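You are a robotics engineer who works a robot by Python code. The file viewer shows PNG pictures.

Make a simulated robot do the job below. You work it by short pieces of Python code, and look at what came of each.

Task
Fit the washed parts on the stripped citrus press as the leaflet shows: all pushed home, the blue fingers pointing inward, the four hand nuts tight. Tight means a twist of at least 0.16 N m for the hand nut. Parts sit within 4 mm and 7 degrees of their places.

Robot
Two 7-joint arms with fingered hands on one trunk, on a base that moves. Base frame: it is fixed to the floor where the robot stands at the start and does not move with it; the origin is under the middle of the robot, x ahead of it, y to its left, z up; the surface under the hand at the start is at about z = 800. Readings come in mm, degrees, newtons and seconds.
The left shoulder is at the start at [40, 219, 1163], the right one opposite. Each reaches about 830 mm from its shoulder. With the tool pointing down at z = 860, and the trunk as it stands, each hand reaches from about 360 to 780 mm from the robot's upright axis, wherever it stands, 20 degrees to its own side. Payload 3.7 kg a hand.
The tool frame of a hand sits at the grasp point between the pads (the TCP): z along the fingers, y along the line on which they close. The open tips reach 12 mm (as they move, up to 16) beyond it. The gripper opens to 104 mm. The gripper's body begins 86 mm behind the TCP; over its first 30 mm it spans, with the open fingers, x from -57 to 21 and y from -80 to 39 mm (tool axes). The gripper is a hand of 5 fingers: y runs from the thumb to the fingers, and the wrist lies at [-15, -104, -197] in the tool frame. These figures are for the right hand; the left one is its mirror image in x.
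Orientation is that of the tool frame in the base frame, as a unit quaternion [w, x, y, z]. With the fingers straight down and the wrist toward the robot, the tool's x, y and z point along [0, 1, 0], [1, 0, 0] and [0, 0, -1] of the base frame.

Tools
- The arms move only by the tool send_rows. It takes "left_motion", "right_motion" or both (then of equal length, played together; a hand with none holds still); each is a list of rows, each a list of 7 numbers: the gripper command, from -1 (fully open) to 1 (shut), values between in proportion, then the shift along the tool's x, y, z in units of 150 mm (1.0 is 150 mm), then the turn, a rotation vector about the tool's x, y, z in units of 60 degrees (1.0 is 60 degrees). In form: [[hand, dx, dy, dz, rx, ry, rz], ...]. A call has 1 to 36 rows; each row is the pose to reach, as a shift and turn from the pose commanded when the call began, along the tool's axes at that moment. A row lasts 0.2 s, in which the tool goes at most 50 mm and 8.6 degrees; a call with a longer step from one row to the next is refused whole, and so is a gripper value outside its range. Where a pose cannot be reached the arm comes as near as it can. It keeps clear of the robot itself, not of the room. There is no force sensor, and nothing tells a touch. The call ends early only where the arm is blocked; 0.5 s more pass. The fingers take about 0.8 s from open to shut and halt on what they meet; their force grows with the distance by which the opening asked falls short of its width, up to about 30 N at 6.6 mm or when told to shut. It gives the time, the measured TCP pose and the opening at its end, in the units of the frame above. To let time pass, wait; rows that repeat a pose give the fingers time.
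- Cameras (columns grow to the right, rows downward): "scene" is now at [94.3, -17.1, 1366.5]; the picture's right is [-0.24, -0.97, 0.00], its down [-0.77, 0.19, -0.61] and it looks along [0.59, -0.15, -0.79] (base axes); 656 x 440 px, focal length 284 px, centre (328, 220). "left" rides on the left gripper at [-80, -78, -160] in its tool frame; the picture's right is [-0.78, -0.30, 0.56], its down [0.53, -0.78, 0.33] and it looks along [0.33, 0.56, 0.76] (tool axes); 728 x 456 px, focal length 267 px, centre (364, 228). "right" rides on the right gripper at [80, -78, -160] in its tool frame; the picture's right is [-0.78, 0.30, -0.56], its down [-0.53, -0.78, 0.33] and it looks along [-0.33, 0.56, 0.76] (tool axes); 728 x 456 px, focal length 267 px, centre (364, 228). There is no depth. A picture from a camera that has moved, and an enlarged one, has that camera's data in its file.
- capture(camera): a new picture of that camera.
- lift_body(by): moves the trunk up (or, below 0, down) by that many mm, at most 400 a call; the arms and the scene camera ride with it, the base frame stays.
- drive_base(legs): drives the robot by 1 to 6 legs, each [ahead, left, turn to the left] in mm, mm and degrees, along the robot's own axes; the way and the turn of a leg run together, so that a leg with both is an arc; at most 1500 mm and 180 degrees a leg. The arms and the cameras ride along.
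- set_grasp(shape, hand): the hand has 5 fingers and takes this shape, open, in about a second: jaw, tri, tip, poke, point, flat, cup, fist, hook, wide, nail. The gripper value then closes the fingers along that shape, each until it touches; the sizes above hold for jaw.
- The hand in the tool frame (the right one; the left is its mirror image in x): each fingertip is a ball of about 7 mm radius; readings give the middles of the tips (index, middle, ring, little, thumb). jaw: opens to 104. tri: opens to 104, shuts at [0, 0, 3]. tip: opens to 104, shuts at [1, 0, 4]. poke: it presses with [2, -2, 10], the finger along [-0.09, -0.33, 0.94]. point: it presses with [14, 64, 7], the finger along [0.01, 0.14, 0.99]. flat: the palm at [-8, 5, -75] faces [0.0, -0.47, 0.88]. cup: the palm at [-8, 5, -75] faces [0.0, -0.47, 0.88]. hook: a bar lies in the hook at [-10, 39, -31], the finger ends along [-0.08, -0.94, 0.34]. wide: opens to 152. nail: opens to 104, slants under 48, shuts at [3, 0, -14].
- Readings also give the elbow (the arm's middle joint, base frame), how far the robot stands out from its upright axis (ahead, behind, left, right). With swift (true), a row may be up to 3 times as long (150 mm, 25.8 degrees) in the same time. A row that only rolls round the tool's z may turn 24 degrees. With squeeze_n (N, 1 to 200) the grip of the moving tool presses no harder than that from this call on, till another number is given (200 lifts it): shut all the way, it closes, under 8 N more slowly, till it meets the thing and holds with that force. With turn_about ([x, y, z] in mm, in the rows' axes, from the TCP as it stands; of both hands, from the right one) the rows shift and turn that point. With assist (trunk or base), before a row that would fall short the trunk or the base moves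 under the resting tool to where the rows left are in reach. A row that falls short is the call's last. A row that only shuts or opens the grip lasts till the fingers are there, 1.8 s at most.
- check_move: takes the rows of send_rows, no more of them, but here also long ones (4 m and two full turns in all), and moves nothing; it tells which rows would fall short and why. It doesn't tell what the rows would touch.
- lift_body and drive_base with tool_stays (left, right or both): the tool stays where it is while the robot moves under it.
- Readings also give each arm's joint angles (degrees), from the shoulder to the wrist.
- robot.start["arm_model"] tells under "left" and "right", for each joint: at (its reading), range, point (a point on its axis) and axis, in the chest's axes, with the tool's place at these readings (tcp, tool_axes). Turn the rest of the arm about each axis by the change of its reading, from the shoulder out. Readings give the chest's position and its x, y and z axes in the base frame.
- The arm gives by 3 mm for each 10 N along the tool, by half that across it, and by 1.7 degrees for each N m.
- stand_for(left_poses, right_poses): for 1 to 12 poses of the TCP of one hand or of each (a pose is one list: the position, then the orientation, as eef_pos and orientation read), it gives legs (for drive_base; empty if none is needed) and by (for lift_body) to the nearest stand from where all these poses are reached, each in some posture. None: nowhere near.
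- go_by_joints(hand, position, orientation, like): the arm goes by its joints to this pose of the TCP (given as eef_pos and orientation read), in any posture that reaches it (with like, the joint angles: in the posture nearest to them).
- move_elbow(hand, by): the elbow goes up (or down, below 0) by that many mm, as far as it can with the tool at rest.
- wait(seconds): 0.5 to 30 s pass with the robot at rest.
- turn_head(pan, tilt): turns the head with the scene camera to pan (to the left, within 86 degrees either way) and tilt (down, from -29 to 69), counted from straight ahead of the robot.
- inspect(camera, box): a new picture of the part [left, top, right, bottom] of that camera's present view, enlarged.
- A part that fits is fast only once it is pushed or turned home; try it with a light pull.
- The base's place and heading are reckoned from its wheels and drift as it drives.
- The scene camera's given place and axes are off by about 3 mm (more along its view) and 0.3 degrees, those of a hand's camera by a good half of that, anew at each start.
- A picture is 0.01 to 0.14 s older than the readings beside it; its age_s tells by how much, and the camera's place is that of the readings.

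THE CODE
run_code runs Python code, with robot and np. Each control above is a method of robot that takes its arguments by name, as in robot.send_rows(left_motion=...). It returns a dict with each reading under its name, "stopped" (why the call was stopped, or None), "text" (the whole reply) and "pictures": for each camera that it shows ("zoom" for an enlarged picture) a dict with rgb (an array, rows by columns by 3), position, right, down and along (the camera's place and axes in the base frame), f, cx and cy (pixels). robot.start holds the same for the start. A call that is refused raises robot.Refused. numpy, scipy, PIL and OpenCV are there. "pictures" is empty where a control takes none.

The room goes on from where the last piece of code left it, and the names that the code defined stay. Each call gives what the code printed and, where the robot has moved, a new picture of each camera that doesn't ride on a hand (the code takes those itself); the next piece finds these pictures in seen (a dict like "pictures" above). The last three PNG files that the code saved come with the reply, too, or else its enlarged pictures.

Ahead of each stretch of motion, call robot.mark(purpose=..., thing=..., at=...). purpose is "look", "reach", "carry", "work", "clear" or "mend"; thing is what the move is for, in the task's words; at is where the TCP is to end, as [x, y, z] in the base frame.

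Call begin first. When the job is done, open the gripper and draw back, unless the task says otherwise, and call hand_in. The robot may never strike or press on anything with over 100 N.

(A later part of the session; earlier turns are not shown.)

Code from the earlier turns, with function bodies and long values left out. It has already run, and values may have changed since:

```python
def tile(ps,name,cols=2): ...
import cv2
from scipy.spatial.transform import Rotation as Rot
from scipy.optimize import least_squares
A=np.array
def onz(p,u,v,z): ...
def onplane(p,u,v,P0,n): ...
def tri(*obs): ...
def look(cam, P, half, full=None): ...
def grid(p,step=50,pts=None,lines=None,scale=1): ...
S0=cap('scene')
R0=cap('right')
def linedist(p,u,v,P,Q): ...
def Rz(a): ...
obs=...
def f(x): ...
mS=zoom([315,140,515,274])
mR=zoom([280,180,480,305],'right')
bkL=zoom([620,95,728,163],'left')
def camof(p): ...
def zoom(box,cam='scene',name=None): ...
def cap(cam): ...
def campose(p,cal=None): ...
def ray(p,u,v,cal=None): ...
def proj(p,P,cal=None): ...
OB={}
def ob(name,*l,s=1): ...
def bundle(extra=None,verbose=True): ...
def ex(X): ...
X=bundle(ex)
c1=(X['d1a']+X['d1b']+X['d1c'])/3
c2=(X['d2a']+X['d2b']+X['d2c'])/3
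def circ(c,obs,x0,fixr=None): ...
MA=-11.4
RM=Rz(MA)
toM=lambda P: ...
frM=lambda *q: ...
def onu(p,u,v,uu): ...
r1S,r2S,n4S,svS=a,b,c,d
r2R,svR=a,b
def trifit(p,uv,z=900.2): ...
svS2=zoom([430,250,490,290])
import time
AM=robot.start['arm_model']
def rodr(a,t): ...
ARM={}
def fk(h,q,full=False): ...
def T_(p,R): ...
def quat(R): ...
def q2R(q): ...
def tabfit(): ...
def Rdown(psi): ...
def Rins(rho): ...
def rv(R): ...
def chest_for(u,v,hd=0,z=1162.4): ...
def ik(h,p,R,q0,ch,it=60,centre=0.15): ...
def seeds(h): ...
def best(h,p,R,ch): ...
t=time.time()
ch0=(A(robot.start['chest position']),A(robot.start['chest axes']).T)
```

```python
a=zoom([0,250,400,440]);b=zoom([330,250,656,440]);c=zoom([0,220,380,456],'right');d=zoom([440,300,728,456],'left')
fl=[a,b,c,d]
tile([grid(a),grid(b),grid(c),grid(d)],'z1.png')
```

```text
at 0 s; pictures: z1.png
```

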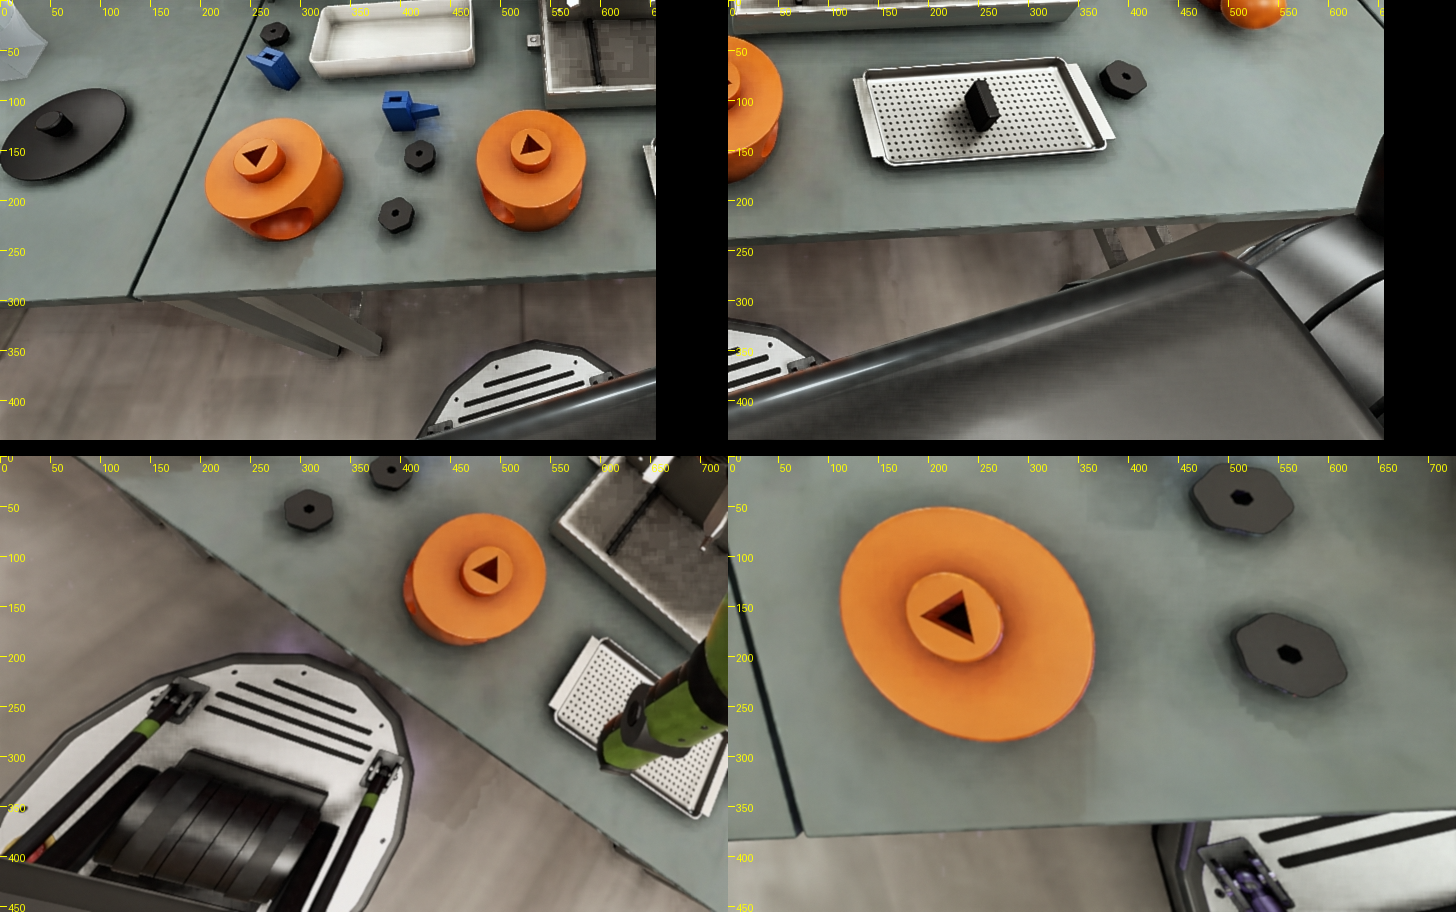

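```python
a,b,c,d=fl
print('legs',toM(onz(a,336,357,0)),toM(onz(a,381,355,0)),toM(onz(b,333,286,0)))
P,e=tri((a,497,367),(c,305,217));print(P,e)
P2,e=tri((a,575,363),(c,381,273));print(P2,e)
print([onz(c,u,v,P[2]) for u,v in[(285,198),(380,235),(412,305),(405,365),(140,225),(60,300),(345,440)]])
```

```text
legs [-330.   738.8    0. ] [-331.1  625.2    0. ] [-292.  -511.5    0. ]
[226.3  37.  239.6] [0.3, 0.3]
[ 189.2 -119.   287.1] [1.8, 1.8]
[array([241.7,  81.7, 239.6]), array([243.2, -87.7, 239.6]), array([ 159.4, -203. ,  239.6]), array([  73.6, -244.1,  239.6]), array([137.2, 223.5, 239.6]), array([ 25.3, 235.3, 239.6]), array([ -41.6, -214.9,  239.6])]
at 0 s; pictures: none, as the robot has not moved
```

```python
a=zoom([530,0,630,80],'left');b=zoom([262,85,308,128]);c=zoom([220,75,268,130]);d=zoom([465,45,545,125],'left')
lf=[a,b,c,d]
grid(b,scale=2).save('z1.png');grid(c,scale=2).save('z2.png');tile([a,d],'z3.png')
```

```text
at 0 s; pictures: z1.png, z2.png, z3.png
```

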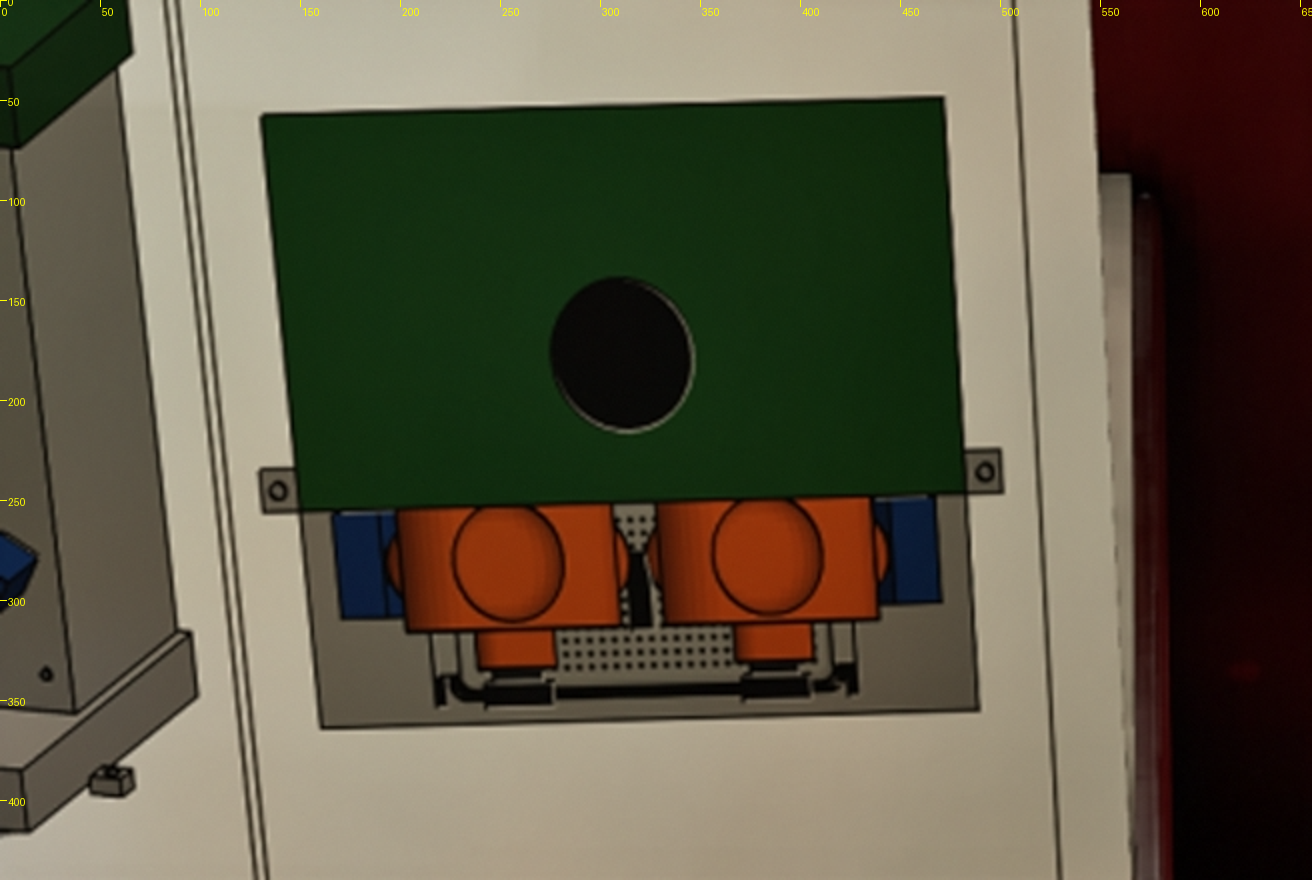

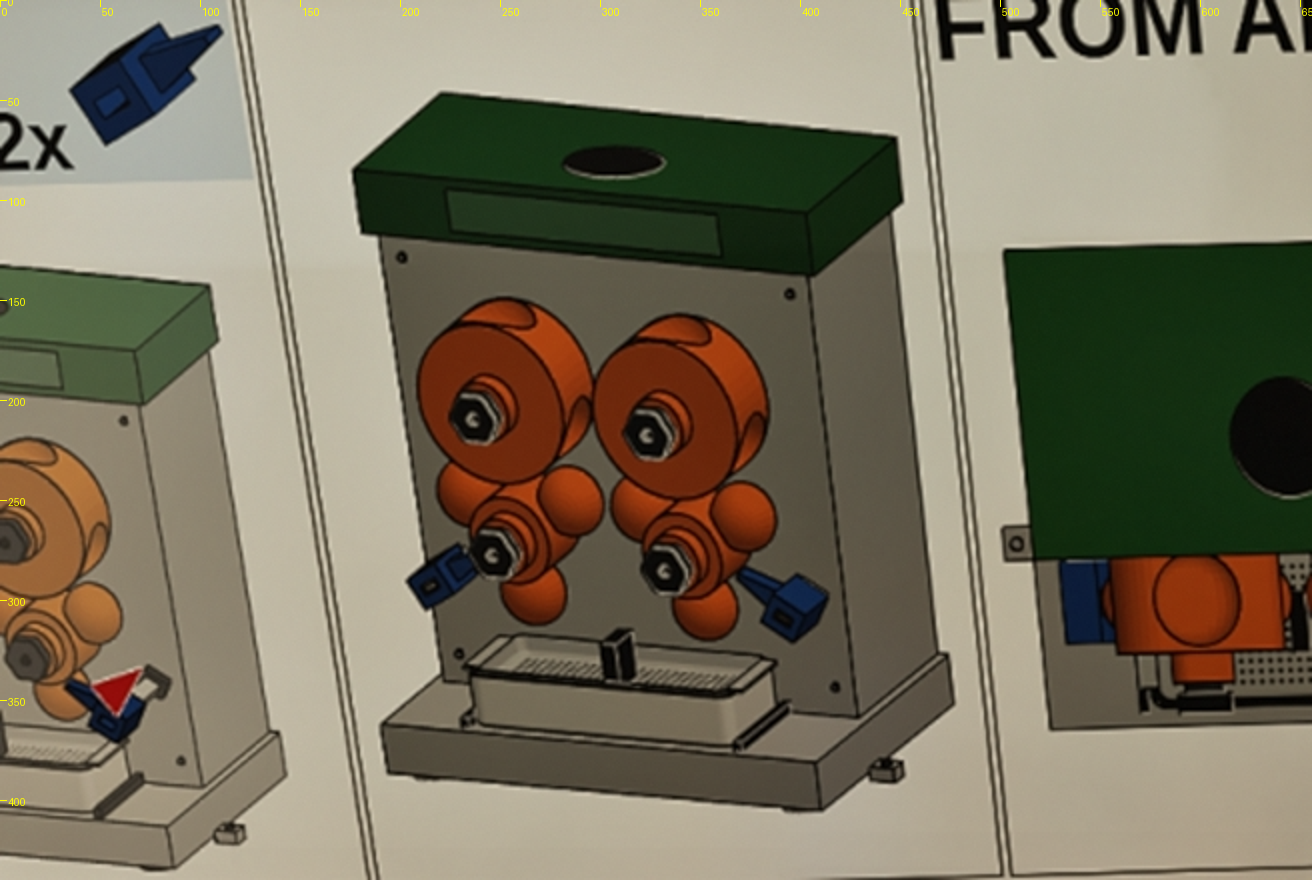

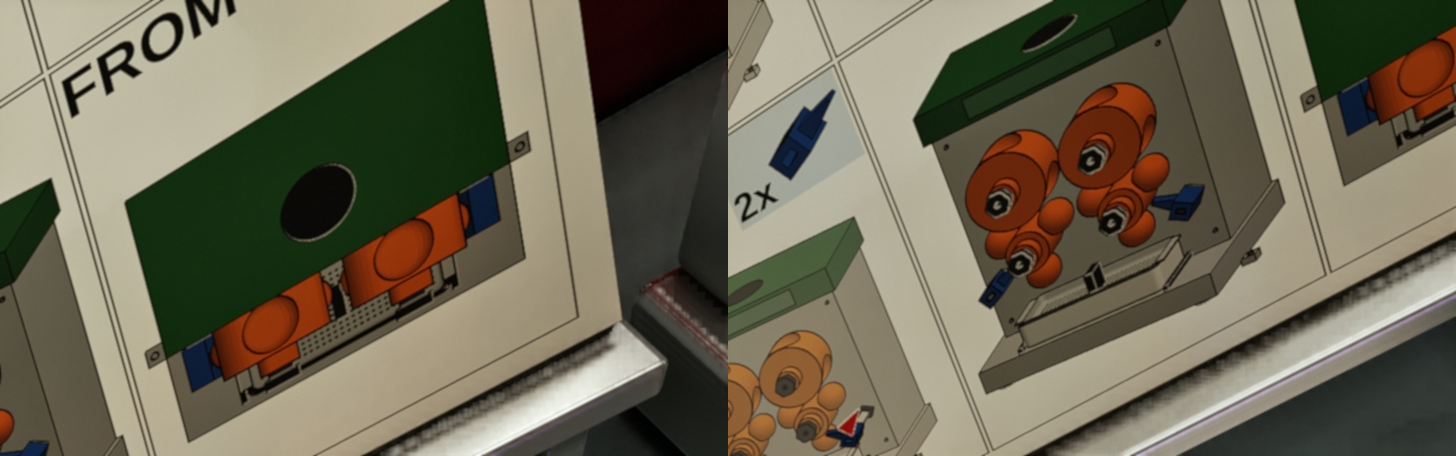

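```python
b=lf[1]
cs=A([(262,115),(944,97),(979,711),(322,728)])/2
def f(x):
    R=Rot.from_rotvec(x[:3]).as_matrix();P=A([(200,x[6],0),(-200,x[6],0),(-200,0,0),(200,0,0)])@R.T+x[3:6]
    return (np.stack([b['cx']+b['f']*P[:,0]/P[:,2],b['cy']+b['f']*P[:,1]/P[:,2]],1)-cs).ravel()
s=least_squares(f,[0.3,0,3.1,-500,-1300,3500,370]);print(s.x,s.fun)
H=cv2.getPerspectiveTransform(cs.astype('f4'),A([(200,s.x[6]),(-200,s.x[6]),(-200,0),(200,0)],'f4'))
g=lambda u,v:(lambda q:q[:2]/q[2])(H@A([u/2,v/2,1]))
for n,uv in dict(lid=(630,503),drumface=(450,632),hubface=(515,668),nutface=(515,703),nutlobe=(515,683),tubfront=(650,697),tubin=(650,683),railend=(441,707),railendR=(853,694),blueface=(360,619),blueback=(360,514),tabnear=(640,627),tabfar=(638,550),bolt=(278,490),ballc=(400,562)).items(): print(n,g(*uv)+[0,-139])
print(toM(X['bolt']))
# sieve body size
print([toM(onz(svS,u,v,817)) for u,v in[(80,120),(480,94),(135,340),(570,303),(57,135),(103,327),(511,112),(600,287)]])
```

```text
[    0.     -0.6     3.1  -538.5 -1242.6  3532.5   339.6] [ 0. -0. -0.  0.  0.  0. -0. -0.]
lid [  2.2 -16.2]
drumface [117.  -86.1]
hubface [  79.6 -107.6]
nutface [  81.4 -127.5]
nutlobe [  80.4 -116.1]
tubfront [  -0.8 -126.1]
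tubin [  -1.5 -118.1]
railend [ 126.5 -128.7]
railendR [-124.1 -127.4]
blueface [170.6 -77.4]
blueback [164.7 -18.4]
tabnear [  2.  -86.1]
tabfar [ -0.4 -42.6]
bolt [212.4  -3.8]
ballc [143.3 -45.9]
[-11.4 217.2 816.5]
[array([-201.3,   51.1,  817. ]), array([-196.1, -152.7,  817. ]), array([-313.4,   50.2,  817. ]), array([-305.9, -149.3,  817. ]), array([-209.2,   64.1,  817. ]), array([-306.9,   63. ,  817. ]), array([-207.1, -163.9,  817. ]), array([-299.1, -166.2,  817. ])]
at 0 s; pictures: none, as the robot has not moved
```

```python
print(tri((mS,64,148),(mR,170,142),(bkL,660,150)))
def f(x):
    P=frM(0,x[0],x[1]);Q=frM(100,x[0],x[1])
    return [linedist(p,u,v,P,Q) for p,u,v in[(mS,63,280),(mS,55,200),(mR,60,246),(mR,150,147),(bkL,395,5),(bkL,720,297)]]
s=least_squares(f,[200,843]);print(s.x,s.fun)
def f(x):
    P=frM(0,x[0],x[1]);Q=frM(100,x[0],x[1])
    return [linedist(p,u,v,P,Q) for p,u,v in[(mS,56,300),(mS,46,170),(mR,40,252),(mR,140,138),(bkL,250,30),(bkL,660,428)]]
s=least_squares(f,[200,810]);print(s.x,s.fun)
for z in (843,846,849,852):
  print(z,[toM(onz(mS,u/2,v/2,z)) for u,v in [(125,582),(1247,539),(128,296),(1085,262),(330,549),(1040,523)]])
```

```text
(array([ 585.7, -159.4,  849. ]), [1.2, 1.2, 0.5])
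[200.8 846.4] [ 0.1  1.4  0.6 -2.2  0.1  0. ]
[205.6 814.1] [-0.5  0.2  0.4 -0.1 -0.2  0.1]
843 [array([-138.9,  201.6,  843. ]), array([-139.4, -196.8,  843. ]), array([ -0.2, 191.9, 843. ]), array([   0.3, -191.8,  843. ]), array([-128.1,  128.4,  843. ]), array([-128.8, -126.1,  843. ])]
846 [array([-141.1,  201.8,  846. ]), array([-141.5, -194.4,  846. ]), array([ -3.1, 192.1, 846. ]), array([  -2.7, -189.4,  846. ]), array([-130.3,  129. ,  846. ]), array([-131. , -124.1,  846. ])]
849 [array([-143.2,  202. ,  849. ]), array([-143.7, -191.9,  849. ]), array([ -6.1, 192.4, 849. ]), array([  -5.7, -186.9,  849. ]), array([-132.5,  129.6,  849. ]), array([-133.2, -122. ,  849. ])]
852 [array([-145.4,  202.1,  852. ]), array([-145.8, -189.5,  852. ]), array([ -9. , 192.6, 852. ]), array([  -8.6, -184.5,  852. ]), array([-134.7,  130.2,  852. ]), array([-135.4, -120. ,  852. ])]
at 0 s; pictures: none, as the robot has not moved
```

```python
MO=frM(-5.5,4.5,0)
def interp(a,b,dp=40,da=8):
    r=rv(a[1].T@b[1]);n=max(1,int(np.ceil(max(np.linalg.norm(b[0]-a[0])/dp,np.degrees(np.linalg.norm(r))/da))))
    return [(a[0]+(b[0]-a[0])*k/n,a[1]@Rot.from_rotvec(r*k/n).as_matrix()) for k in range(1,n+1)]
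def track(h,poses,q0,ch,show=True):
    q,e,m,el=ik(h,*poses[0],q0,ch,it=60);out=[(q,e,m,el)]
    for a,b in zip(poses[:-1],poses[1:]):
        mm=999;ee=0
        for P in interp(a,b,60,12):
            q,e,m,el=ik(h,*P,q,ch,it=14);mm=min(mm,m);ee=max(ee,e)
        out.append((q,ee,mm,el))
    if show:
        for q,e,m,el in out: print('   ',q.round().astype(int),'err %.0f mar %.0f'%(e,m),'elb',toM(el).round())
    return out
def pitch(R,deg): return Rot.from_rotvec(-np.radians(deg)*RM[:,1]).as_matrix()@R
DM=lambda psi:Rdown(MA+psi)
PM=lambda u,v,z,R:(frM(u,v,z),R)
parts=dict(r1=toM([613.8,-735,900]),r2=toM([373.1,-730.9,900]),d1=toM(c1),d2=toM(c2),n1=toM(X['n1']),n2=toM(X['n2']),n3=toM(X['n3']),n4=toM([287,-517.8,823]),sv=toM([294.3,-347.3,841]),tub=toM([636.5,75.4,843]),
 b1=toM(np.mean([X[k] for k in('b1fl','b1fr','b1nr','b1nl')],0)),b2=toM(np.mean([X[k] for k in('b2a','b2b','b2c','b2d')],0)))
print(parts)
qn=A([30,25,-55,95,-40,-50,0.])
for st in [(-610,-110),(-640,-150)]:
    ch=chest_for(*st);print('stand',st)
    print('tub');track('left',[PM(-215,0,930,pitch(DM(0),12)),PM(-122,-8,875,pitch(DM(0),12))],robot.start['left_joint angles'],ch)
    Rs=pitch(DM(90),55)
    print('sieve');track('right',[PM(-249,-55,900,Rs),PM(-249,-55,828,Rs),PM(-200,-20,930,Rs),PM(-64,0,900,Rs)],qn,ch)
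    print('r2');track('right',[PM(*parts['r2'][:2],960,DM(15)),PM(*parts['r2'][:2],894,DM(15)),PM(-230,-330,1000,pitch(DM(20),30)),PM(-235,78,1001,Rins(-30)),PM(-100,78,1001,Rins(-30))],qn,ch)
    print('r1');track('right',[PM(*parts['r1'][:2],960,DM(41)),PM(*parts['r1'][:2],894,DM(41)),PM(-200,-360,1000,pitch(DM(20),30)),PM(-235,-78,1001,Rins(0)),PM(-100,-78,1001,Rins(0))],qn,ch)
```

```text
{'r1': array([ 140.8, -372. ,  900. ]), 'r2': array([ -96. , -415.6,  900. ]), 'd1': array([-244.9,  535.5,  900.2]), 'd2': array([-247.9,  224.5,  900.2]), 'n1': array([-288.6,  391.4,  823.3]), 'n2': array([-208. ,  371.3,  823.3]), 'n3': array([ 26. , 630. , 823.3]), 'n4': array([-222.5, -223.7,  823. ]), 'sv': array([-249. ,  -55.1,  841. ]), 'tub': array([  2.9, 426.9, 843. ]), 'b1': array([-146.1,  401.9,  860.1]), 'b2': array([-61.6, 593.4, 860.1])}
stand (-610, -110)
tub
    [  72   42  -88  142   24 -100   93] err 0 mar 2 elb [-329.  307. 1086.]
    [ 63  39 -84 120  18 -83  83] err 0 mar 12 elb [-333.  293. 1048.]
sieve
    [ 25  20 -68 135  -4 -72 -28] err 0 mar 9 elb [-428. -419.  891.]
    [ 18  23 -70 126 -12 -57 -26] err 0 mar 14 elb [-469. -435.  879.]
    [ 35  12 -65 126   4 -73 -29] err 0 mar 17 elb [-381. -377.  909.]
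    [ 48  10 -65  96  16 -51 -32] err 0 mar 27 elb [-327. -368.  957.]
r2
    [ 51  62 -41 107  64 -73  20] err 0 mar 37 elb [-433. -604. 1073.]
    [ 44  63 -45 106  59 -63  21] err 0 mar 37 elb [-445. -604. 1059.]
    [ 24  91 -38 144  12 -55  70] err 151 mar 0 elb [-550. -647. 1164.]
    [  19   -6  -82   95 -100  -62   55] err 186 mar 0 elb [-459. -275.  868.]
    [ 37  -7 -77  78 -90 -60  70] err 0 mar 16 elb [-374. -270.  916.]
r1
    [ 83  15 -39  15  66 -68 -50] err 41 mar 13 elb [-256. -398. 1141.]
    [ 77  14 -38  15  67 -63 -53] err 46 mar 13 elb [-260. -396. 1110.]
    [-17  83   8 144  23 -49  55] err 49 mar 0 elb [-557. -644. 1123.]
    [   7   11  -70  111 -115  -68   90] err 119 mar 0 elb [-523. -368.  850.]
    [  26    9  -67   94 -100  -68   99] err 0 mar 32 elb [-419. -360.  882.]
stand (-640, -150)
tub
    [ 63  51 -77 139  24 -91  82] err 0 mar 5 elb [-402.  304. 1072.]
    [ 58  44 -75 116  20 -76  74] err 0 mar 16 elb [-387.  274. 1038.]
sieve
    [ 32  14 -71 125  -2 -70 -25] err 0 mar 19 elb [-423. -425.  902.]
    [ 25  16 -72 117 -10 -57 -23] err 0 mar 23 elb [-460. -439.  884.]
    [ 41   7 -68 115   5 -70 -26] err 0 mar 27 elb [-381. -388.  929.]
    [ 54   3 -69  83  18 -46 -30] err 0 mar 26 elb [-335. -370.  982.]
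r2
    [ 57  54 -47 103  60 -75  24] err 0 mar 40 elb [-422. -618. 1068.]
    [ 52  55 -52 101  56 -65  25] err 0 mar 42 elb [-434. -619. 1051.]
    [ 39  67 -47 144  17 -72  56] err 84 mar 0 elb [-500. -656. 1065.]
    [ 26 -13 -83  83 -96 -65  59] err 88 mar 0 elb [-458. -278.  891.]
    [ 44 -15 -80  62 -88 -62  77] err 0 mar 8 elb [-386. -265.  948.]
r1
    [ 86   8 -38   7  66 -60 -52] err 61 mar 5 elb [-280. -402. 1156.]
    [ 80   8 -39   7  69 -55 -55] err 66 mar 5 elb [-282. -401. 1124.]
    [ 170  -23  -20    2   85 -100 -172] err 1624 mar 0 elb [-565. -239. 1451.]
    [ 170  -11    7    2  113 -115 -172] err 1346 mar 0 elb [-562. -309. 1473.]
    [ 170  -23  -38    2   68 -109 -172] err 1323 mar 0 elb [-562. -234. 1449.]
at 0 s; pictures: none, as the robot has not moved
```

```python
ch=ch0
Rt=pitch(DM(0),12)
print('tub');o=track('left',[(A(robot.start['left_eef_pos']),q2R(robot.start['left_orientation'])),PM(-56,420,900,Rt),PM(-56,420,829,Rt),PM(-200,400,925,Rt),PM(-215,0,925,Rt),PM(-122,-8,875,Rt)],robot.start['left_joint angles'],ch)
Rs=pitch(DM(90),55)
print('sieve');o=track('right',[PM(-290,-250,980,pitch(DM(80),45)),PM(-270,-70,880,Rs),PM(-249,-55,828,Rs),PM(-200,-20,930,Rs),PM(-64,0,900,Rs)],qn,ch)
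qa=A(robot.start['right_joint angles']);qb=o[0][0]
for t in np.linspace(0,1,11):
    p,R,P,W=fk('right',qa+(qb-qa)*t,True);print(round(t,1),toM(ch[0]+ch[1]@p).round(),toM(ch[0]+ch[1]@P[5]).round(),toM(ch[0]+ch[1]@P[3]).round())
```

```text
tub
    [122  58 -81  99  88 -95  42] err 0 mar 20 elb [-506.  733. 1264.]
    [ 69  34 -80 101  31 -64  63] err 0 mar 27 elb [-389.  659. 1070.]
    [ 57  31 -75  95  21 -59  61] err 0 mar 46 elb [-406.  643. 1014.]
    [ 56  41 -69 134  23 -88  68] err 0 mar 10 elb [-441.  683. 1029.]
    [  72  -23  -92   79   24 -100   93] err 141 mar 0 elb [-317.  363. 1073.]
    [ 64 -23 -89  56  15 -82  81] err 191 mar 0 elb [-332.  360. 1037.]
sieve
    [ -18  135  -85  109 -119  -85  144] err 0 mar 12 elb [-412. -199. 1365.]
    [  -6  116  -71  135 -100  -47   94] err 0 mar 9 elb [-445. -264. 1284.]
    [ -6 103 -67 129 -96 -39  88] err 0 mar 15 elb [-448. -285. 1215.]
    [  9 115 -58 140 -80 -24  90] err 0 mar 4 elb [-472. -271. 1279.]
    [-62  99  31 116 -46  -5  60] err 0 mar 4 elb [-404. -274. 1175.]
0.0 [-314.  188. 1278.] [-413.  152. 1475.] [-357. -124. 1393.]
0.1 [-242.  233. 1257.] [-305.  112. 1434.] [-314. -160. 1322.]
0.2 [-154.  236. 1230.] [-220.   64. 1357.] [-305. -195. 1249.]
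0.3 [ -67.  189. 1174.] [-170.    9. 1259.] [-327. -229. 1189.]
0.4 [ -13.  100. 1091.] [-161.  -54. 1157.] [-371. -259. 1153.]
0.5 [  -8.   -9. 1004.] [-191. -120. 1069.] [-423. -281. 1148.]
0.6 [ -49. -116.  938.] [-248. -187. 1011.] [-469. -293. 1174.]
0.7 [-115. -201.  908.] [-317. -249.  992.] [-495. -291. 1221.]
0.8 [-184. -254.  914.] [-381. -300. 1010.] [-495. -275. 1279.]
0.9 [-243. -269.  941.] [-422. -337. 1057.] [-465. -243. 1331.]
1.0 [-290. -250.  980.] [-432. -355. 1117.] [-412. -199. 1365.]
at 0 s; pictures: none, as the robot has not moved
```

```python
def ik(h,p,R,q0,ch,it=60,centre=1.0):
    pc=(A(p)-ch[0])@ch[1];Rc=ch[1].T@R;q=A(q0,float);lo,hi=ARM[h]['rng'].T
    for k in range(it):
        pp,RR,P,W=fk(h,q,True)
        e=np.concatenate([pc-pp,200*rv(Rc@RR.T)])
        J=np.concatenate([np.cross(W,pp-P),200*W],1).T*np.pi/180
        Ji=J.T@np.linalg.inv(J@J.T+0.02*np.eye(6))
        dq=Ji@e
        if k<it-4:
            d=np.minimum(q-lo,hi-q);sg=np.where(q-lo<hi-q,1,-1)
            g=sg*6*np.exp(-d/12);g[1]+=-(q[1]-25)*0.03
            dq+=(np.eye(7)-Ji@J)@g*centre
        m=np.abs(dq).max()
        if m>12: dq*=12/m
        q=np.clip(q+dq,lo,hi)
    pp,RR,P,W=fk(h,q,True)
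    err=np.linalg.norm(pc-pp)+200*np.linalg.norm(rv(Rc@RR.T))
    return q,err,float(min((q-lo).min(),(hi-q).min())),ch[0]+ch[1]@P[3]
def jpath(h,qa,qb,ch,n=15):
    return A([toM(ch[0]+ch[1]@fk(h,qa+(qb-qa)*t)[0]) for t in np.linspace(0,1,n)])
def dev(P):
    e=P[-1]-P[0];t=np.clip((P-P[0])@e/(e@e),0,1);return np.linalg.norm(P-P[0]-np.outer(t,e),axis=1).max()
ch=chest_for(-680,100);res=[]
for u,v,z in [(-260,-100,930),(-280,-200,950),(-280,-300,1000),(-200,-300,1000),(-200,-200,1050),(-250,-400,1000),(-200,-100,1000)]:
  for psi,pt in [(90,55),(60,45),(45,20),(20,0),(90,90),(45,90)]:
    q,e,m,el=ik('right',*PM(u,v,z,pitch(DM(psi),pt)),qn,ch,it=40)
    if e>2: continue
    P=jpath('right',qa,q,ch);res.append((round(dev(P)),round(P[:,0].max()),(u,v,z,psi,pt),q.round().astype(int).tolist()))
for r in sorted(res)[:14]: print(r)
```

```text
(70, -261, (-280, -300, 1000, 45, 20), [1, 131, -37, 118, 36, 25, 46])
(84, -251, (-280, -300, 1000, 90, 55), [40, 113, -63, 117, -3, 32, 17])
(86, -251, (-280, -200, 950, 90, 55), [26, 104, -55, 131, 7, 8, 2])
(92, -191, (-200, -300, 1000, 60, 45), [2, 109, -29, 108, 30, 24, 20])
(103, -237, (-280, -300, 1000, 60, 45), [75, 111, -90, 120, -20, 25, 59])
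(112, -210, (-250, -400, 1000, 90, 55), [37, 106, -59, 92, -7, 50, 18])
(120, -219, (-260, -100, 930, 60, 45), [6, 76, -32, 139, 10, -25, 15])
(120, -218, (-260, -100, 930, 90, 55), [38, 82, -62, 137, 33, -20, -28])
(125, -189, (-200, -200, 1050, 90, 90), [-17, 55, 19, 125, -72, 24, 46])
(127, -195, (-200, -100, 1000, 90, 90), [7, 69, -31, 130, -46, -12, 16])
(128, -197, (-250, -400, 1000, 60, 45), [67, 105, -83, 95, -9, 42, 49])
(139, -187, (-200, -200, 1050, 45, 90), [-9, 22, 21, 120, -57, 31, 48])
(141, -169, (-200, -300, 1000, 90, 90), [-15, 44, 29, 106, -58, 48, 23])
(148, -197, (-280, -200, 950, 60, 45), [62, 102, -90, 133, -90, -3, 124])
at 0 s; pictures: none, as the robot has not moved
```

```python
Z0={h:fk(h,np.zeros(7),True) for h in ARM}
def aik(h,p,R,ch,sw=np.arange(-30,151,5.),branch=-1):
    # sw: 0 = elbow straight down, 90 = elbow outward
    s=1 if h=='left' else -1
    tcp0,R0_,P0,W0=Z0[h];S=P0[1].copy();W=P0[5];E=P0[3]
    pc=(A(p)-ch[0])@ch[1];Rc=ch[1].T@R
    Rh=Rc@R0_.T;w=pc-Rh@(tcp0-W)-S;d=np.linalg.norm(w)
    a=(E-S)*[1,0,1];b=(W-E)*[1,0,1];la,lb=np.linalg.norm(a),np.linalg.norm(b)
    c=(d*d-la*la-lb*lb)/(2*la*lb)
    if abs(c)>1: return None
    off=np.degrees(np.arccos(a@b/la/lb));j4=np.degrees(np.arccos(c))+off
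    R4=rodr(A([0,-1.,0]),np.radians(j4));w0=a+R4@b
    e1=w0/np.linalg.norm(w0);e2=a-(a@e1)*e1;e2/=np.linalg.norm(e2);B0=np.stack([e1,e2,np.cross(e1,e2)],1)
    f1=w/d;dn=A([-0.15,0,-1.]);dn=dn-(dn@f1)*f1;dn/=np.linalg.norm(dn);ou=np.cross(f1,dn)*s
    out=[]
    for t in sw:
        f2=np.cos(np.radians(t))*dn+np.sin(np.radians(t))*ou
        Rs=np.stack([f1,f2,np.cross(f1,f2)],1)@B0.T
        y,x,z=Rot.from_matrix(Rs).as_euler('YXZ',degrees=True)
        j1,j2,j3=-y,s*x,s*z
        a5,a6,a7=Rot.from_matrix((Rs@R4).T@Rh).as_euler('ZYZ',degrees=True)
        j5,j6,j7=s*a5,-a6,s*a7
        if branch>0: j5,j6,j7=(j5+360)%360-180,-j6,(j7+360)%360-180
        q=A([j1,j2,j3,j4,j5,j6,j7]);lo,hi=ARM[h]['rng'].T
        out.append((t,q,float(min((q-lo).min(),(hi-q).min())),toM(ch[0]+ch[1]@(S+Rs@a))))
    return out
import warnings;warnings.filterwarnings('ignore')
def show(h,P,ch,sw=(0,20,40,60,80),label=''):
    o=aik(h,*P,ch,sw)
    if o is None: print(label,'out of reach');return
    for t,q,m,el in o: print(label,t,q.round().astype(int),round(m),el.round())
def rep(h,P,ch,label=''):
    o=aik(h,*P,ch)
    if o is None: print(label,'out of reach');return
    ok=[x[0] for x in o if x[2]>3];b=max(o,key=lambda x:min(x[2],30)-abs(x[0]-35)*0.05)
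    print(label,'sw',(ok[0],ok[-1]) if ok else None,b[0],b[1].round().astype(int),round(b[2]),b[3].round())
    return b[1]
ch=chest_for(-680,100)
P=PM(-249,-55,828,Rs);show('right',P,ch)
q=aik('right',*P,ch,[30])[0][1];print(toM(ch[0]+ch[1]@fk('right',q)[0]))
res=[]
for u,v,z in [(-260,-100,930),(-280,-200,950),(-280,-300,1000),(-200,-300,1000),(-250,-400,1000),(-300,-150,950)]:
  for psi,pt in [(90,55),(60,45),(45,20),(90,90),(45,90)]:
    o=aik('right',*PM(u,v,z,pitch(DM(psi),pt)),ch,[30,50,70,90]) or []
    for t,q,m,el in o:
      if m<3: continue
      P=jpath('right',qa,q,ch);res.append((round(dev(P)),round(P[:,0].max()),(u,v,z,psi,pt,t),q.round().astype(int).tolist()))
for r in sorted(res)[:24]: print(r)
```

```text
0 [ -10    0    9  125   48  -71 -115] 19 [-673. -121.  847.]
 20 [ -11   17   -2  125   50  -58 -101] 19 [-676. -210.  861.]
 40 [ -9  34 -13 125  48 -44 -86] 19 [-658. -291.  897.]
 60 [ -1  50 -29 125  38 -31 -64] 19 [-621. -355.  950.]
 80 [ 20  62 -57 125  13 -23 -27] 19 [-570. -392. 1014.]
[-248.6  -55.4  828.3]
(118, -225, (-260, -100, 930, 60, 45, 90), [21, 80, -48, 139, 1, -25, 27])
(122, -215, (-260, -100, 930, 90, 55, 90), [30, 81, -53, 137, 35, -21, -31])
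(136, -204, (-260, -100, 930, 60, 45, 70), [-8, 64, -12, 139, 32, -30, -13])
(155, -197, (-260, -100, 930, 45, 20, 90), [68, 77, -82, 136, 42, -39, 27])
(156, -190, (-260, -100, 930, 90, 55, 70), [-4, 65, -12, 137, 55, -35, -60])
(161, -205, (-260, -100, 930, 90, 90, 90), [-5, 72, -39, 130, -92, -25, 49])
(163, -218, (-300, -150, 950, 90, 90, 70), [-45, 49, 14, 134, 154, -14, 159])
(166, -191, (-260, -100, 930, 90, 90, 50), [-26, 39, -1, 130, 99, -14, -155])
(167, -185, (-260, -100, 930, 60, 45, 50), [-11, 46, 0, 139, 47, -43, -38])
(174, -197, (-260, -100, 930, 90, 90, 70), [-23, 56, -14, 130, -114, -6, 65])
(181, -207, (-300, -150, 950, 90, 55, 70), [-36, 63, 26, 141, 78, -36, -80])
(182, -188, (-280, -200, 950, 90, 90, 70), [-44, 50, 21, 126, 153, -23, 165])
(182, -174, (-260, -100, 930, 45, 20, 70), [20, 66, -28, 136, 49, -53, 9])
(184, -174, (-260, -100, 930, 90, 55, 50), [-7, 47, 0, 137, 60, -52, -75])
(185, -181, (-300, -150, 950, 90, 90, 90), [-52, 66, 10, 134, -130, -18, 88])
(187, -192, (-300, -150, 950, 45, 20, 70), [-17, 70, 14, 141, 63, -51, -3])
(190, -178, (-260, -100, 930, 90, 90, 30), [-25, 21, 8, 130, 89, -32, -151])
(191, -194, (-300, -150, 950, 90, 90, 50), [-39, 32, 19, 134, 113, -28, -164])
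(202, -190, (-300, -150, 950, 90, 55, 50), [-23, 46, 23, 141, 77, -55, -86])
(203, -187, (-280, -200, 950, 60, 45, 70), [-42, 60, 32, 133, 85, -28, -62])
(205, -172, (-260, -100, 930, 60, 45, 30), [-10, 28, 8, 139, 52, -58, -54])
(205, -158, (-260, -100, 930, 45, 20, 50), [9, 49, -9, 136, 50, -68, -6])
(208, -178, (-300, -150, 950, 45, 20, 50), [-8, 52, 14, 141, 63, -68, -14])
(211, -181, (-300, -150, 950, 90, 90, 30), [-31, 15, 25, 134, 99, -46, -156])
at 0 s; pictures: none, as the robot has not moved
```

```python
for st in [(-680,30,0),(-660,-40,0),(-630,-80,8),(-590,-110,8)]:
    ch=chest_for(*st);print('stand',st)
    rep('left',PM(-215,60,925,Rt),ch,'tub via');rep('left',PM(-122,-8,875,Rt),ch,'tub put')
    rep('right',PM(-249,-55,828,Rs),ch,'sv pick');rep('right',PM(-249,-55,920,Rs),ch,'sv up');rep('right',PM(-64,0,900,Rs),ch,'sv put')
    rep('right',PM(*parts['r2'][:2],894,DM(0)),ch,'r2');
    for ps in(-20,10,41): rep('right',PM(*parts['r1'][:2],894,DM(ps)),ch,'r1 %d'%ps)
    for v in(-78,78):
        for uu in(-240,-100): rep('right',PM(uu,v,1001,Rins(-15)),ch,'ins %d %d'%(v,uu))
```

```text
stand (-680, 30, 0)
tub via sw (np.float64(-5.0), np.float64(150.0)) 95.0 [ 84  25 -97 121  31 -92  99] 23 [-343.  366. 1127.]
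tub put sw (np.float64(0.0), np.float64(150.0)) 65.0 [ 59   9 -73  91  12 -85  71] 30 [-363.  280. 1004.]
sv pick sw (np.float64(-20.0), np.float64(125.0)) 35.0 [ -2  29 -27 126  30 -45 -71] 18 [-626. -334.  880.]
sv up sw (np.float64(-20.0), np.float64(125.0)) 35.0 [  9  29 -25 137  32 -63 -62] 7 [-575. -336.  887.]
sv put sw (np.float64(-15.0), np.float64(140.0)) 35.0 [ 36  16 -35  93  40 -51 -72] 39 [-440. -266.  924.]
r2 sw (np.float64(-30.0), np.float64(120.0)) 35.0 [ 38  43  -9  77  44 -76  -3] 39 [-475. -403.  992.]
r1 -20 out of reach
r1 10 out of reach
r1 41 out of reach
ins -78 -240 sw (np.float64(-25.0), np.float64(110.0)) 35.0 [  -4   29  -40  121 -115  -43  101] 23 [-640. -330.  878.]
ins -78 -100 sw (np.float64(-20.0), np.float64(135.0)) 35.0 [  16   20  -36   98 -116  -36  114] 43 [-536. -289.  878.]
ins 78 -240 sw (np.float64(-10.0), np.float64(95.0)) 35.0 [  17   12  -68  107 -104  -59   80] 35 [-537. -237.  865.]
ins 78 -100 sw (np.float64(0.0), np.float64(140.0)) 45.0 [ 33   7 -63  83 -99 -55  95] 30 [-454. -212.  903.]
stand (-660, -40, 0)
tub via sw (np.float64(-10.0), np.float64(140.0)) 50.0 [  38   28  -50  132    9 -103   57] 12 [-430.  316.  944.]
tub put sw (np.float64(-5.0), np.float64(145.0)) 70.0 [ 59  23 -74 104  15 -85  74] 30 [-357.  284. 1012.]
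sv pick sw (np.float64(-25.0), np.float64(130.0)) 35.0 [  6  26 -45 125   9 -48 -52] 19 [-572. -385.  874.]
sv up sw (np.float64(-15.0), np.float64(135.0)) 35.0 [ 16  23 -42 137  15 -67 -49] 7 [-521. -372.  881.]
sv put sw (np.float64(-10.0), np.float64(145.0)) 35.0 [ 37   9 -42  93  28 -51 -62] 32 [-412. -297.  922.]
r2 sw (np.float64(-30.0), np.float64(115.0)) 35.0 [ 33  39  -9  91  38 -81   8] 34 [-465. -458.  966.]
r1 -20 out of reach
r1 10 out of reach
r1 41 out of reach
ins -78 -240 sw (np.float64(-25.0), np.float64(100.0)) 35.0 [   6   25  -58  119 -109  -53   86] 25 [-575. -377.  870.]
ins -78 -100 sw (np.float64(-15.0), np.float64(130.0)) 35.0 [  19   16  -47   97 -109  -43  101] 39 [-500. -330.  875.]
ins 78 -240 sw (np.float64(-15.0), np.float64(90.0)) 50.0 [ 32   3 -87  98 -93 -78  73] 26 [-447. -257.  893.]
ins 78 -100 sw (np.float64(0.0), np.float64(140.0)) 65.0 [ 47   0 -85  76 -82 -74  92] 23 [-381. -241.  949.]
stand (-630, -80, 8)
tub via sw (np.float64(-10.0), np.float64(140.0)) 35.0 [  27   19  -39  134    5 -101   38] 10 [-480.  255.  899.]
tub put sw (np.float64(-5.0), np.float64(150.0)) 55.0 [ 47  18 -63 107   9 -85  58] 30 [-400.  253.  958.]
sv pick sw (np.float64(-30.0), np.float64(125.0)) 35.0 [  3  28 -51 131  -9 -53 -35] 13 [-509. -422.  877.]
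sv up sw None 35.0 [ 13  24 -49 143   0 -74 -38] 1 [-459. -393.  878.]
sv put sw (np.float64(-10.0), np.float64(140.0)) 35.0 [ 32  13 -41 103  18 -56 -51] 36 [-370. -325.  907.]
r2 sw (np.float64(-30.0), np.float64(105.0)) 40.0 [ 15  46   3 109  39 -85  18] 30 [-450. -509.  958.]
r1 -20 sw (np.float64(-30.0), np.float64(140.0)) 35.0 [ 71  21 -32  29  21 -61  27] 27 [-256. -355. 1081.]
r1 10 out of reach
r1 41 out of reach
ins -78 -240 sw (np.float64(-15.0), np.float64(85.0)) 35.0 [   7   26  -67  122 -108  -66   76] 22 [-498. -405.  872.]
ins -78 -100 sw (np.float64(-5.0), np.float64(110.0)) 35.0 [  14   19  -48  105 -105  -50   90] 39 [-455. -364.  870.]
ins 78 -240 sw (np.float64(-20.0), np.float64(80.0)) 45.0 [ 28   1 -86  97 -97 -83  67] 24 [-408. -255.  884.]
ins 78 -100 sw (np.float64(-5.0), np.float64(115.0)) 65.0 [ 46   3 -86  81 -80 -82  84] 26 [-328. -253.  945.]
stand (-590, -110, 8)
tub via sw None 35.0 [  20   24  -34  143    7 -102   37] 1 [-479.  249.  893.]
tub put sw (np.float64(-10.0), np.float64(145.0)) 35.0 [ 28  14 -45 118  -1 -89  41] 26 [-428.  199.  896.]
sv pick sw (np.float64(-30.0), np.float64(125.0)) 35.0 [  8  27 -65 131 -21 -60 -24] 13 [-450. -438.  875.]
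sv up sw None 35.0 [ 17  20 -63 144 -11 -80 -31] 0 [-407. -398.  874.]
sv put sw (np.float64(-10.0), np.float64(145.0)) 35.0 [ 31  11 -47 107  10 -60 -44] 34 [-338. -340.  900.]
r2 sw (np.float64(-30.0), np.float64(100.0)) 40.0 [  9  45   6 120  37 -89  23] 24 [-432. -536.  944.]
r1 -20 sw (np.float64(-30.0), np.float64(135.0)) 35.0 [ 59  25 -28  55  17 -75  34] 40 [-243. -409. 1027.]
r1 10 sw (np.float64(-30.0), np.float64(135.0)) 35.0 [ 59  29 -26  51  40 -67  -2] 48 [-246. -431. 1036.]
r1 41 sw (np.float64(-30.0), np.float64(125.0)) 35.0 [ 73  26 -32  22  66 -68 -52] 20 [-219. -411. 1095.]
ins -78 -240 sw (np.float64(-20.0), np.float64(75.0)) 35.0 [  12   22  -79  121 -109  -76   68] 23 [-438. -411.  868.]
ins -78 -100 sw (np.float64(-10.0), np.float64(100.0)) 35.0 [  15   17  -56  107 -104  -56   83] 37 [-417. -385.  867.]
ins 78 -240 sw (np.float64(-20.0), np.float64(75.0)) 35.0 [  21   -6  -85   93 -104  -81   66] 17 [-409. -254.  871.]
ins 78 -100 sw (np.float64(0.0), np.float64(105.0)) 60.0 [ 43  -3 -86  80 -84 -83  80] 20 [-307. -256.  932.]
at 0 s; pictures: none, as the robot has not moved
```

```python
def f(x):
    cx,cy,a,w,l,zt,zb=x;R=Rz(a);c=A([cx,cy,0])
    T=lambda *q:c+R@A(q)
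    E={'far':(T(w/2,0,zt),T(w/2,1,zt)),'near':(T(-w/2,0,zt),T(-w/2,1,zt)),'left':(T(0,l/2,zt),T(1,l/2,zt)),'right':(T(0,-l/2,zt),T(1,-l/2,zt)),'nb':(T(-w/2,0,zb),T(-w/2,1,zb))}
    return [linedist(p,u/2,v/2,*E[k]) for k in obs for p,u,v in obs[k]]
s=least_squares(f,[620,80,-10,100,230,850,800],loss='soft_l1',f_scale=.3);print(s.x,s.fun);TUB=s.x
ST=dict(robot.start)
def meas(h): return (A(ST[h+'_eef_pos'],float),q2R(ST[h+'_orientation']))
def chest(): return (A(ST['chest position'],float),A(ST['chest axes'],float).T)
CMD={h:meas(h) for h in('left','right')};GR={'left':-1.,'right':-1.}
gw=lambda w:float(np.clip(1-w/52,-1,1))
def plan(h,keys,win=0.6,start=None,g0=None):
    # keys: (pose, speed mm/s, grip or None[, deg/s])
    dt=0.02;p0,R0_=start or CMD[h];g=GR[h] if g0 is None else g0
    P=[p0];Q=[Rot.from_matrix(R0_).as_quat()];G=[g]
    for k in keys:
        (p,R),v,gg=k[:3];w=k[3] if len(k)>3 else 38.
        gg=g if gg is None else gg;r=rv(R0_.T@R)
        n=max(1,int(np.ceil(max(np.linalg.norm(p-p0)/v,np.degrees(np.linalg.norm(r))/w)/dt)))
        for i in range(1,n+1):
            t=i/n;P.append(p0+(p-p0)*t);q=Rot.from_matrix(R0_@Rot.from_rotvec(r*t).as_matrix()).as_quat()
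            Q.append(q if q@Q[-1]>0 else -q);G.append(g+(gg-g)*t)
        p0,R0_,g=A(p,float),R,gg
    Y=np.column_stack([P,Q,G]);m=max(1,int(win/dt))
    Y=np.vstack([np.repeat(Y[:1],m-1,0),Y,np.repeat(Y[-1:],m-1,0)])
    Y=np.stack([np.convolve(Y[:,i],np.ones(m)/m,'valid') for i in range(8)],1)
    n=int(np.ceil((len(Y)-1)/10));idx=np.round(np.linspace(0,len(Y)-1,n+1)[1:]).astype(int)
    return [(float(np.clip(y[7],-1,1)),y[:3],Rot.from_quat(y[3:7]).as_matrix()) for y in Y[idx]]
def rows(h,tr):
    p0,R0_=CMD[h]
    return [[g,*((p-p0)@R0_/150).tolist(),*(np.degrees(rv(R0_.T@R))/60).tolist()] for g,p,R in tr]
def status(hs=('left','right')):
    for h in hs:
        p,R=meas(h);print(h,'M',toM(p),'err',(p-CMD[h][0])@RM,np.degrees(rv(R@CMD[h][1].T))@RM,'w',ST[h+'_width'],'q',np.round(ST[h+'_joint angles']).astype(int),'elb',toM(ST[h+'_elbow']).round())
def upd(r):
    ST.update({k:v for k,v in r.items() if k!='pictures'});return r
def send(left=None,right=None,quiet=False,**kw):
    tr={h:list(t) for h,t in(('left',left),('right',right)) if t}
    n=max(len(t) for t in tr.values())
    for t in tr.values(): t+= [t[-1]]*(n-len(t))
    for i in range(0,n,36):
        r=upd(robot.send_rows(**{h+'_motion':rows(h,t[i:i+36]) for h,t in tr.items()},**kw))
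        for h,t in tr.items():
            g,p,R=t[i:i+36][-1];CMD[h]=(p,R);GR[h]=g
        if r['stopped']:
            print('STOPPED',r['text']);status(tr)
            raise RuntimeError('stopped')
    if not quiet: print('t',r['time'],'rows',n,'chest z',ST['chest position'][2]);status(tr)
    return r
def check(left=None,right=None):
    kw={}
    tr={h:list(t) for h,t in(('left',left),('right',right)) if t}
    n=max(len(t) for t in tr.values())
    for h,t in tr.items():
        t=t+[t[-1]]*(n-len(t))
        if n>36: t=[t[i] for i in np.round(np.linspace(0,n-1,36)).astype(int)]
        kw[h+'_motion']=rows(h,t)
    r=robot.check_move(**kw);print(n,'rows:',r['text']);return r
def grip(h,g,n=1,**kw): return send(**{h:[(g,*CMD[h])]*n},**kw)
Rtub=Rz(TUB[2]);wall=A([TUB[0],TUB[1],0])+Rtub@A([-TUB[3]/2+1.5,-8,0])
Rg=Rtub@Rot.from_rotvec([0,-np.radians(12),0]).as_matrix()@Rdown(0)
pg=wall+[0,0,829];print(pg,Rg[:,2])
tr=plan('left',[((pg+[-12,0,95],Rg),220,gw(44)),((pg+[0,0,40],Rg),120,None)])
r=check(left=tr);print({k:v for k,v in r.items() if k!='text'})
```

```text
[635.9  76.1  -8.3 120.1 239.5 844.5 805.6] [-0.2 -0.2 -0.1  0.7  0.2 -0.   0.2  0.  -0.1 -0.  -0.5  0.4 -0.3 -0.   1.4 -1.5  0.2  2.3  0.   0.6 -0.   0.4 -0.4 -1.4  0.3  0.5 -0.1 -0.1 -0.9 -0.2]
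[576.8  76.6 829. ] [ 0.2 -0.  -1. ]
14 rows: every row is in reach
left fingertips at the last pose, as now bent (base frame): [[632.0, 62.0, 880.0], [636.0, 79.0, 879.0], [638.0, 96.0, 883.0], [634.0, 112.0, 901.0], [520.0, 85.0, 856.0]]
{'stopped': None, 'every row is in reach': '', 'left fingertips at the last pose, as now bent (base frame)': [[632.0, 62.0, 880.0], [636.0, 79.0, 879.0], [638.0, 96.0, 883.0], [634.0, 112.0, 901.0], [520.0, 85.0, 856.0]], 'pictures': {}}
at 0 s; pictures: scene
```

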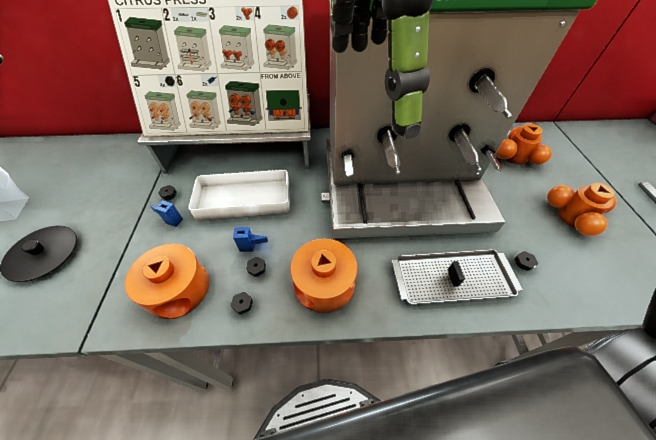

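```python
robot.mark(purpose='reach',thing='tub',at=pg.tolist())
send(left=tr);print(ST['left_fingertips'])
L1=cap('left');R1=cap('right')
grid(L1,scale=2).save('z1.png')
a=look('scene',pg+[0,0,60],110);b=look('right',pg+[0,0,60],120);tile([grid(a),grid(b)],'z2.png')
```

```text
t 3.9 rows 14 chest z 1162.7
left M [-57.  415.9 869.9] err [-1.1 -0.4  0.9] [0.3 0.2 0.3] w 44.4 q [ 67  32 -82  99  26 -66  68] elb [-387.  648. 1056.]
[[-5.5, 28.9, 4.1], [11.4, 29.2, 4.3], [27.5, 30.0, 0.7], [42.8, 32.1, -12.1], [-0.1, -30.7, 3.5]]
at 4 s; pictures: scene, z1.png, z2.png
```

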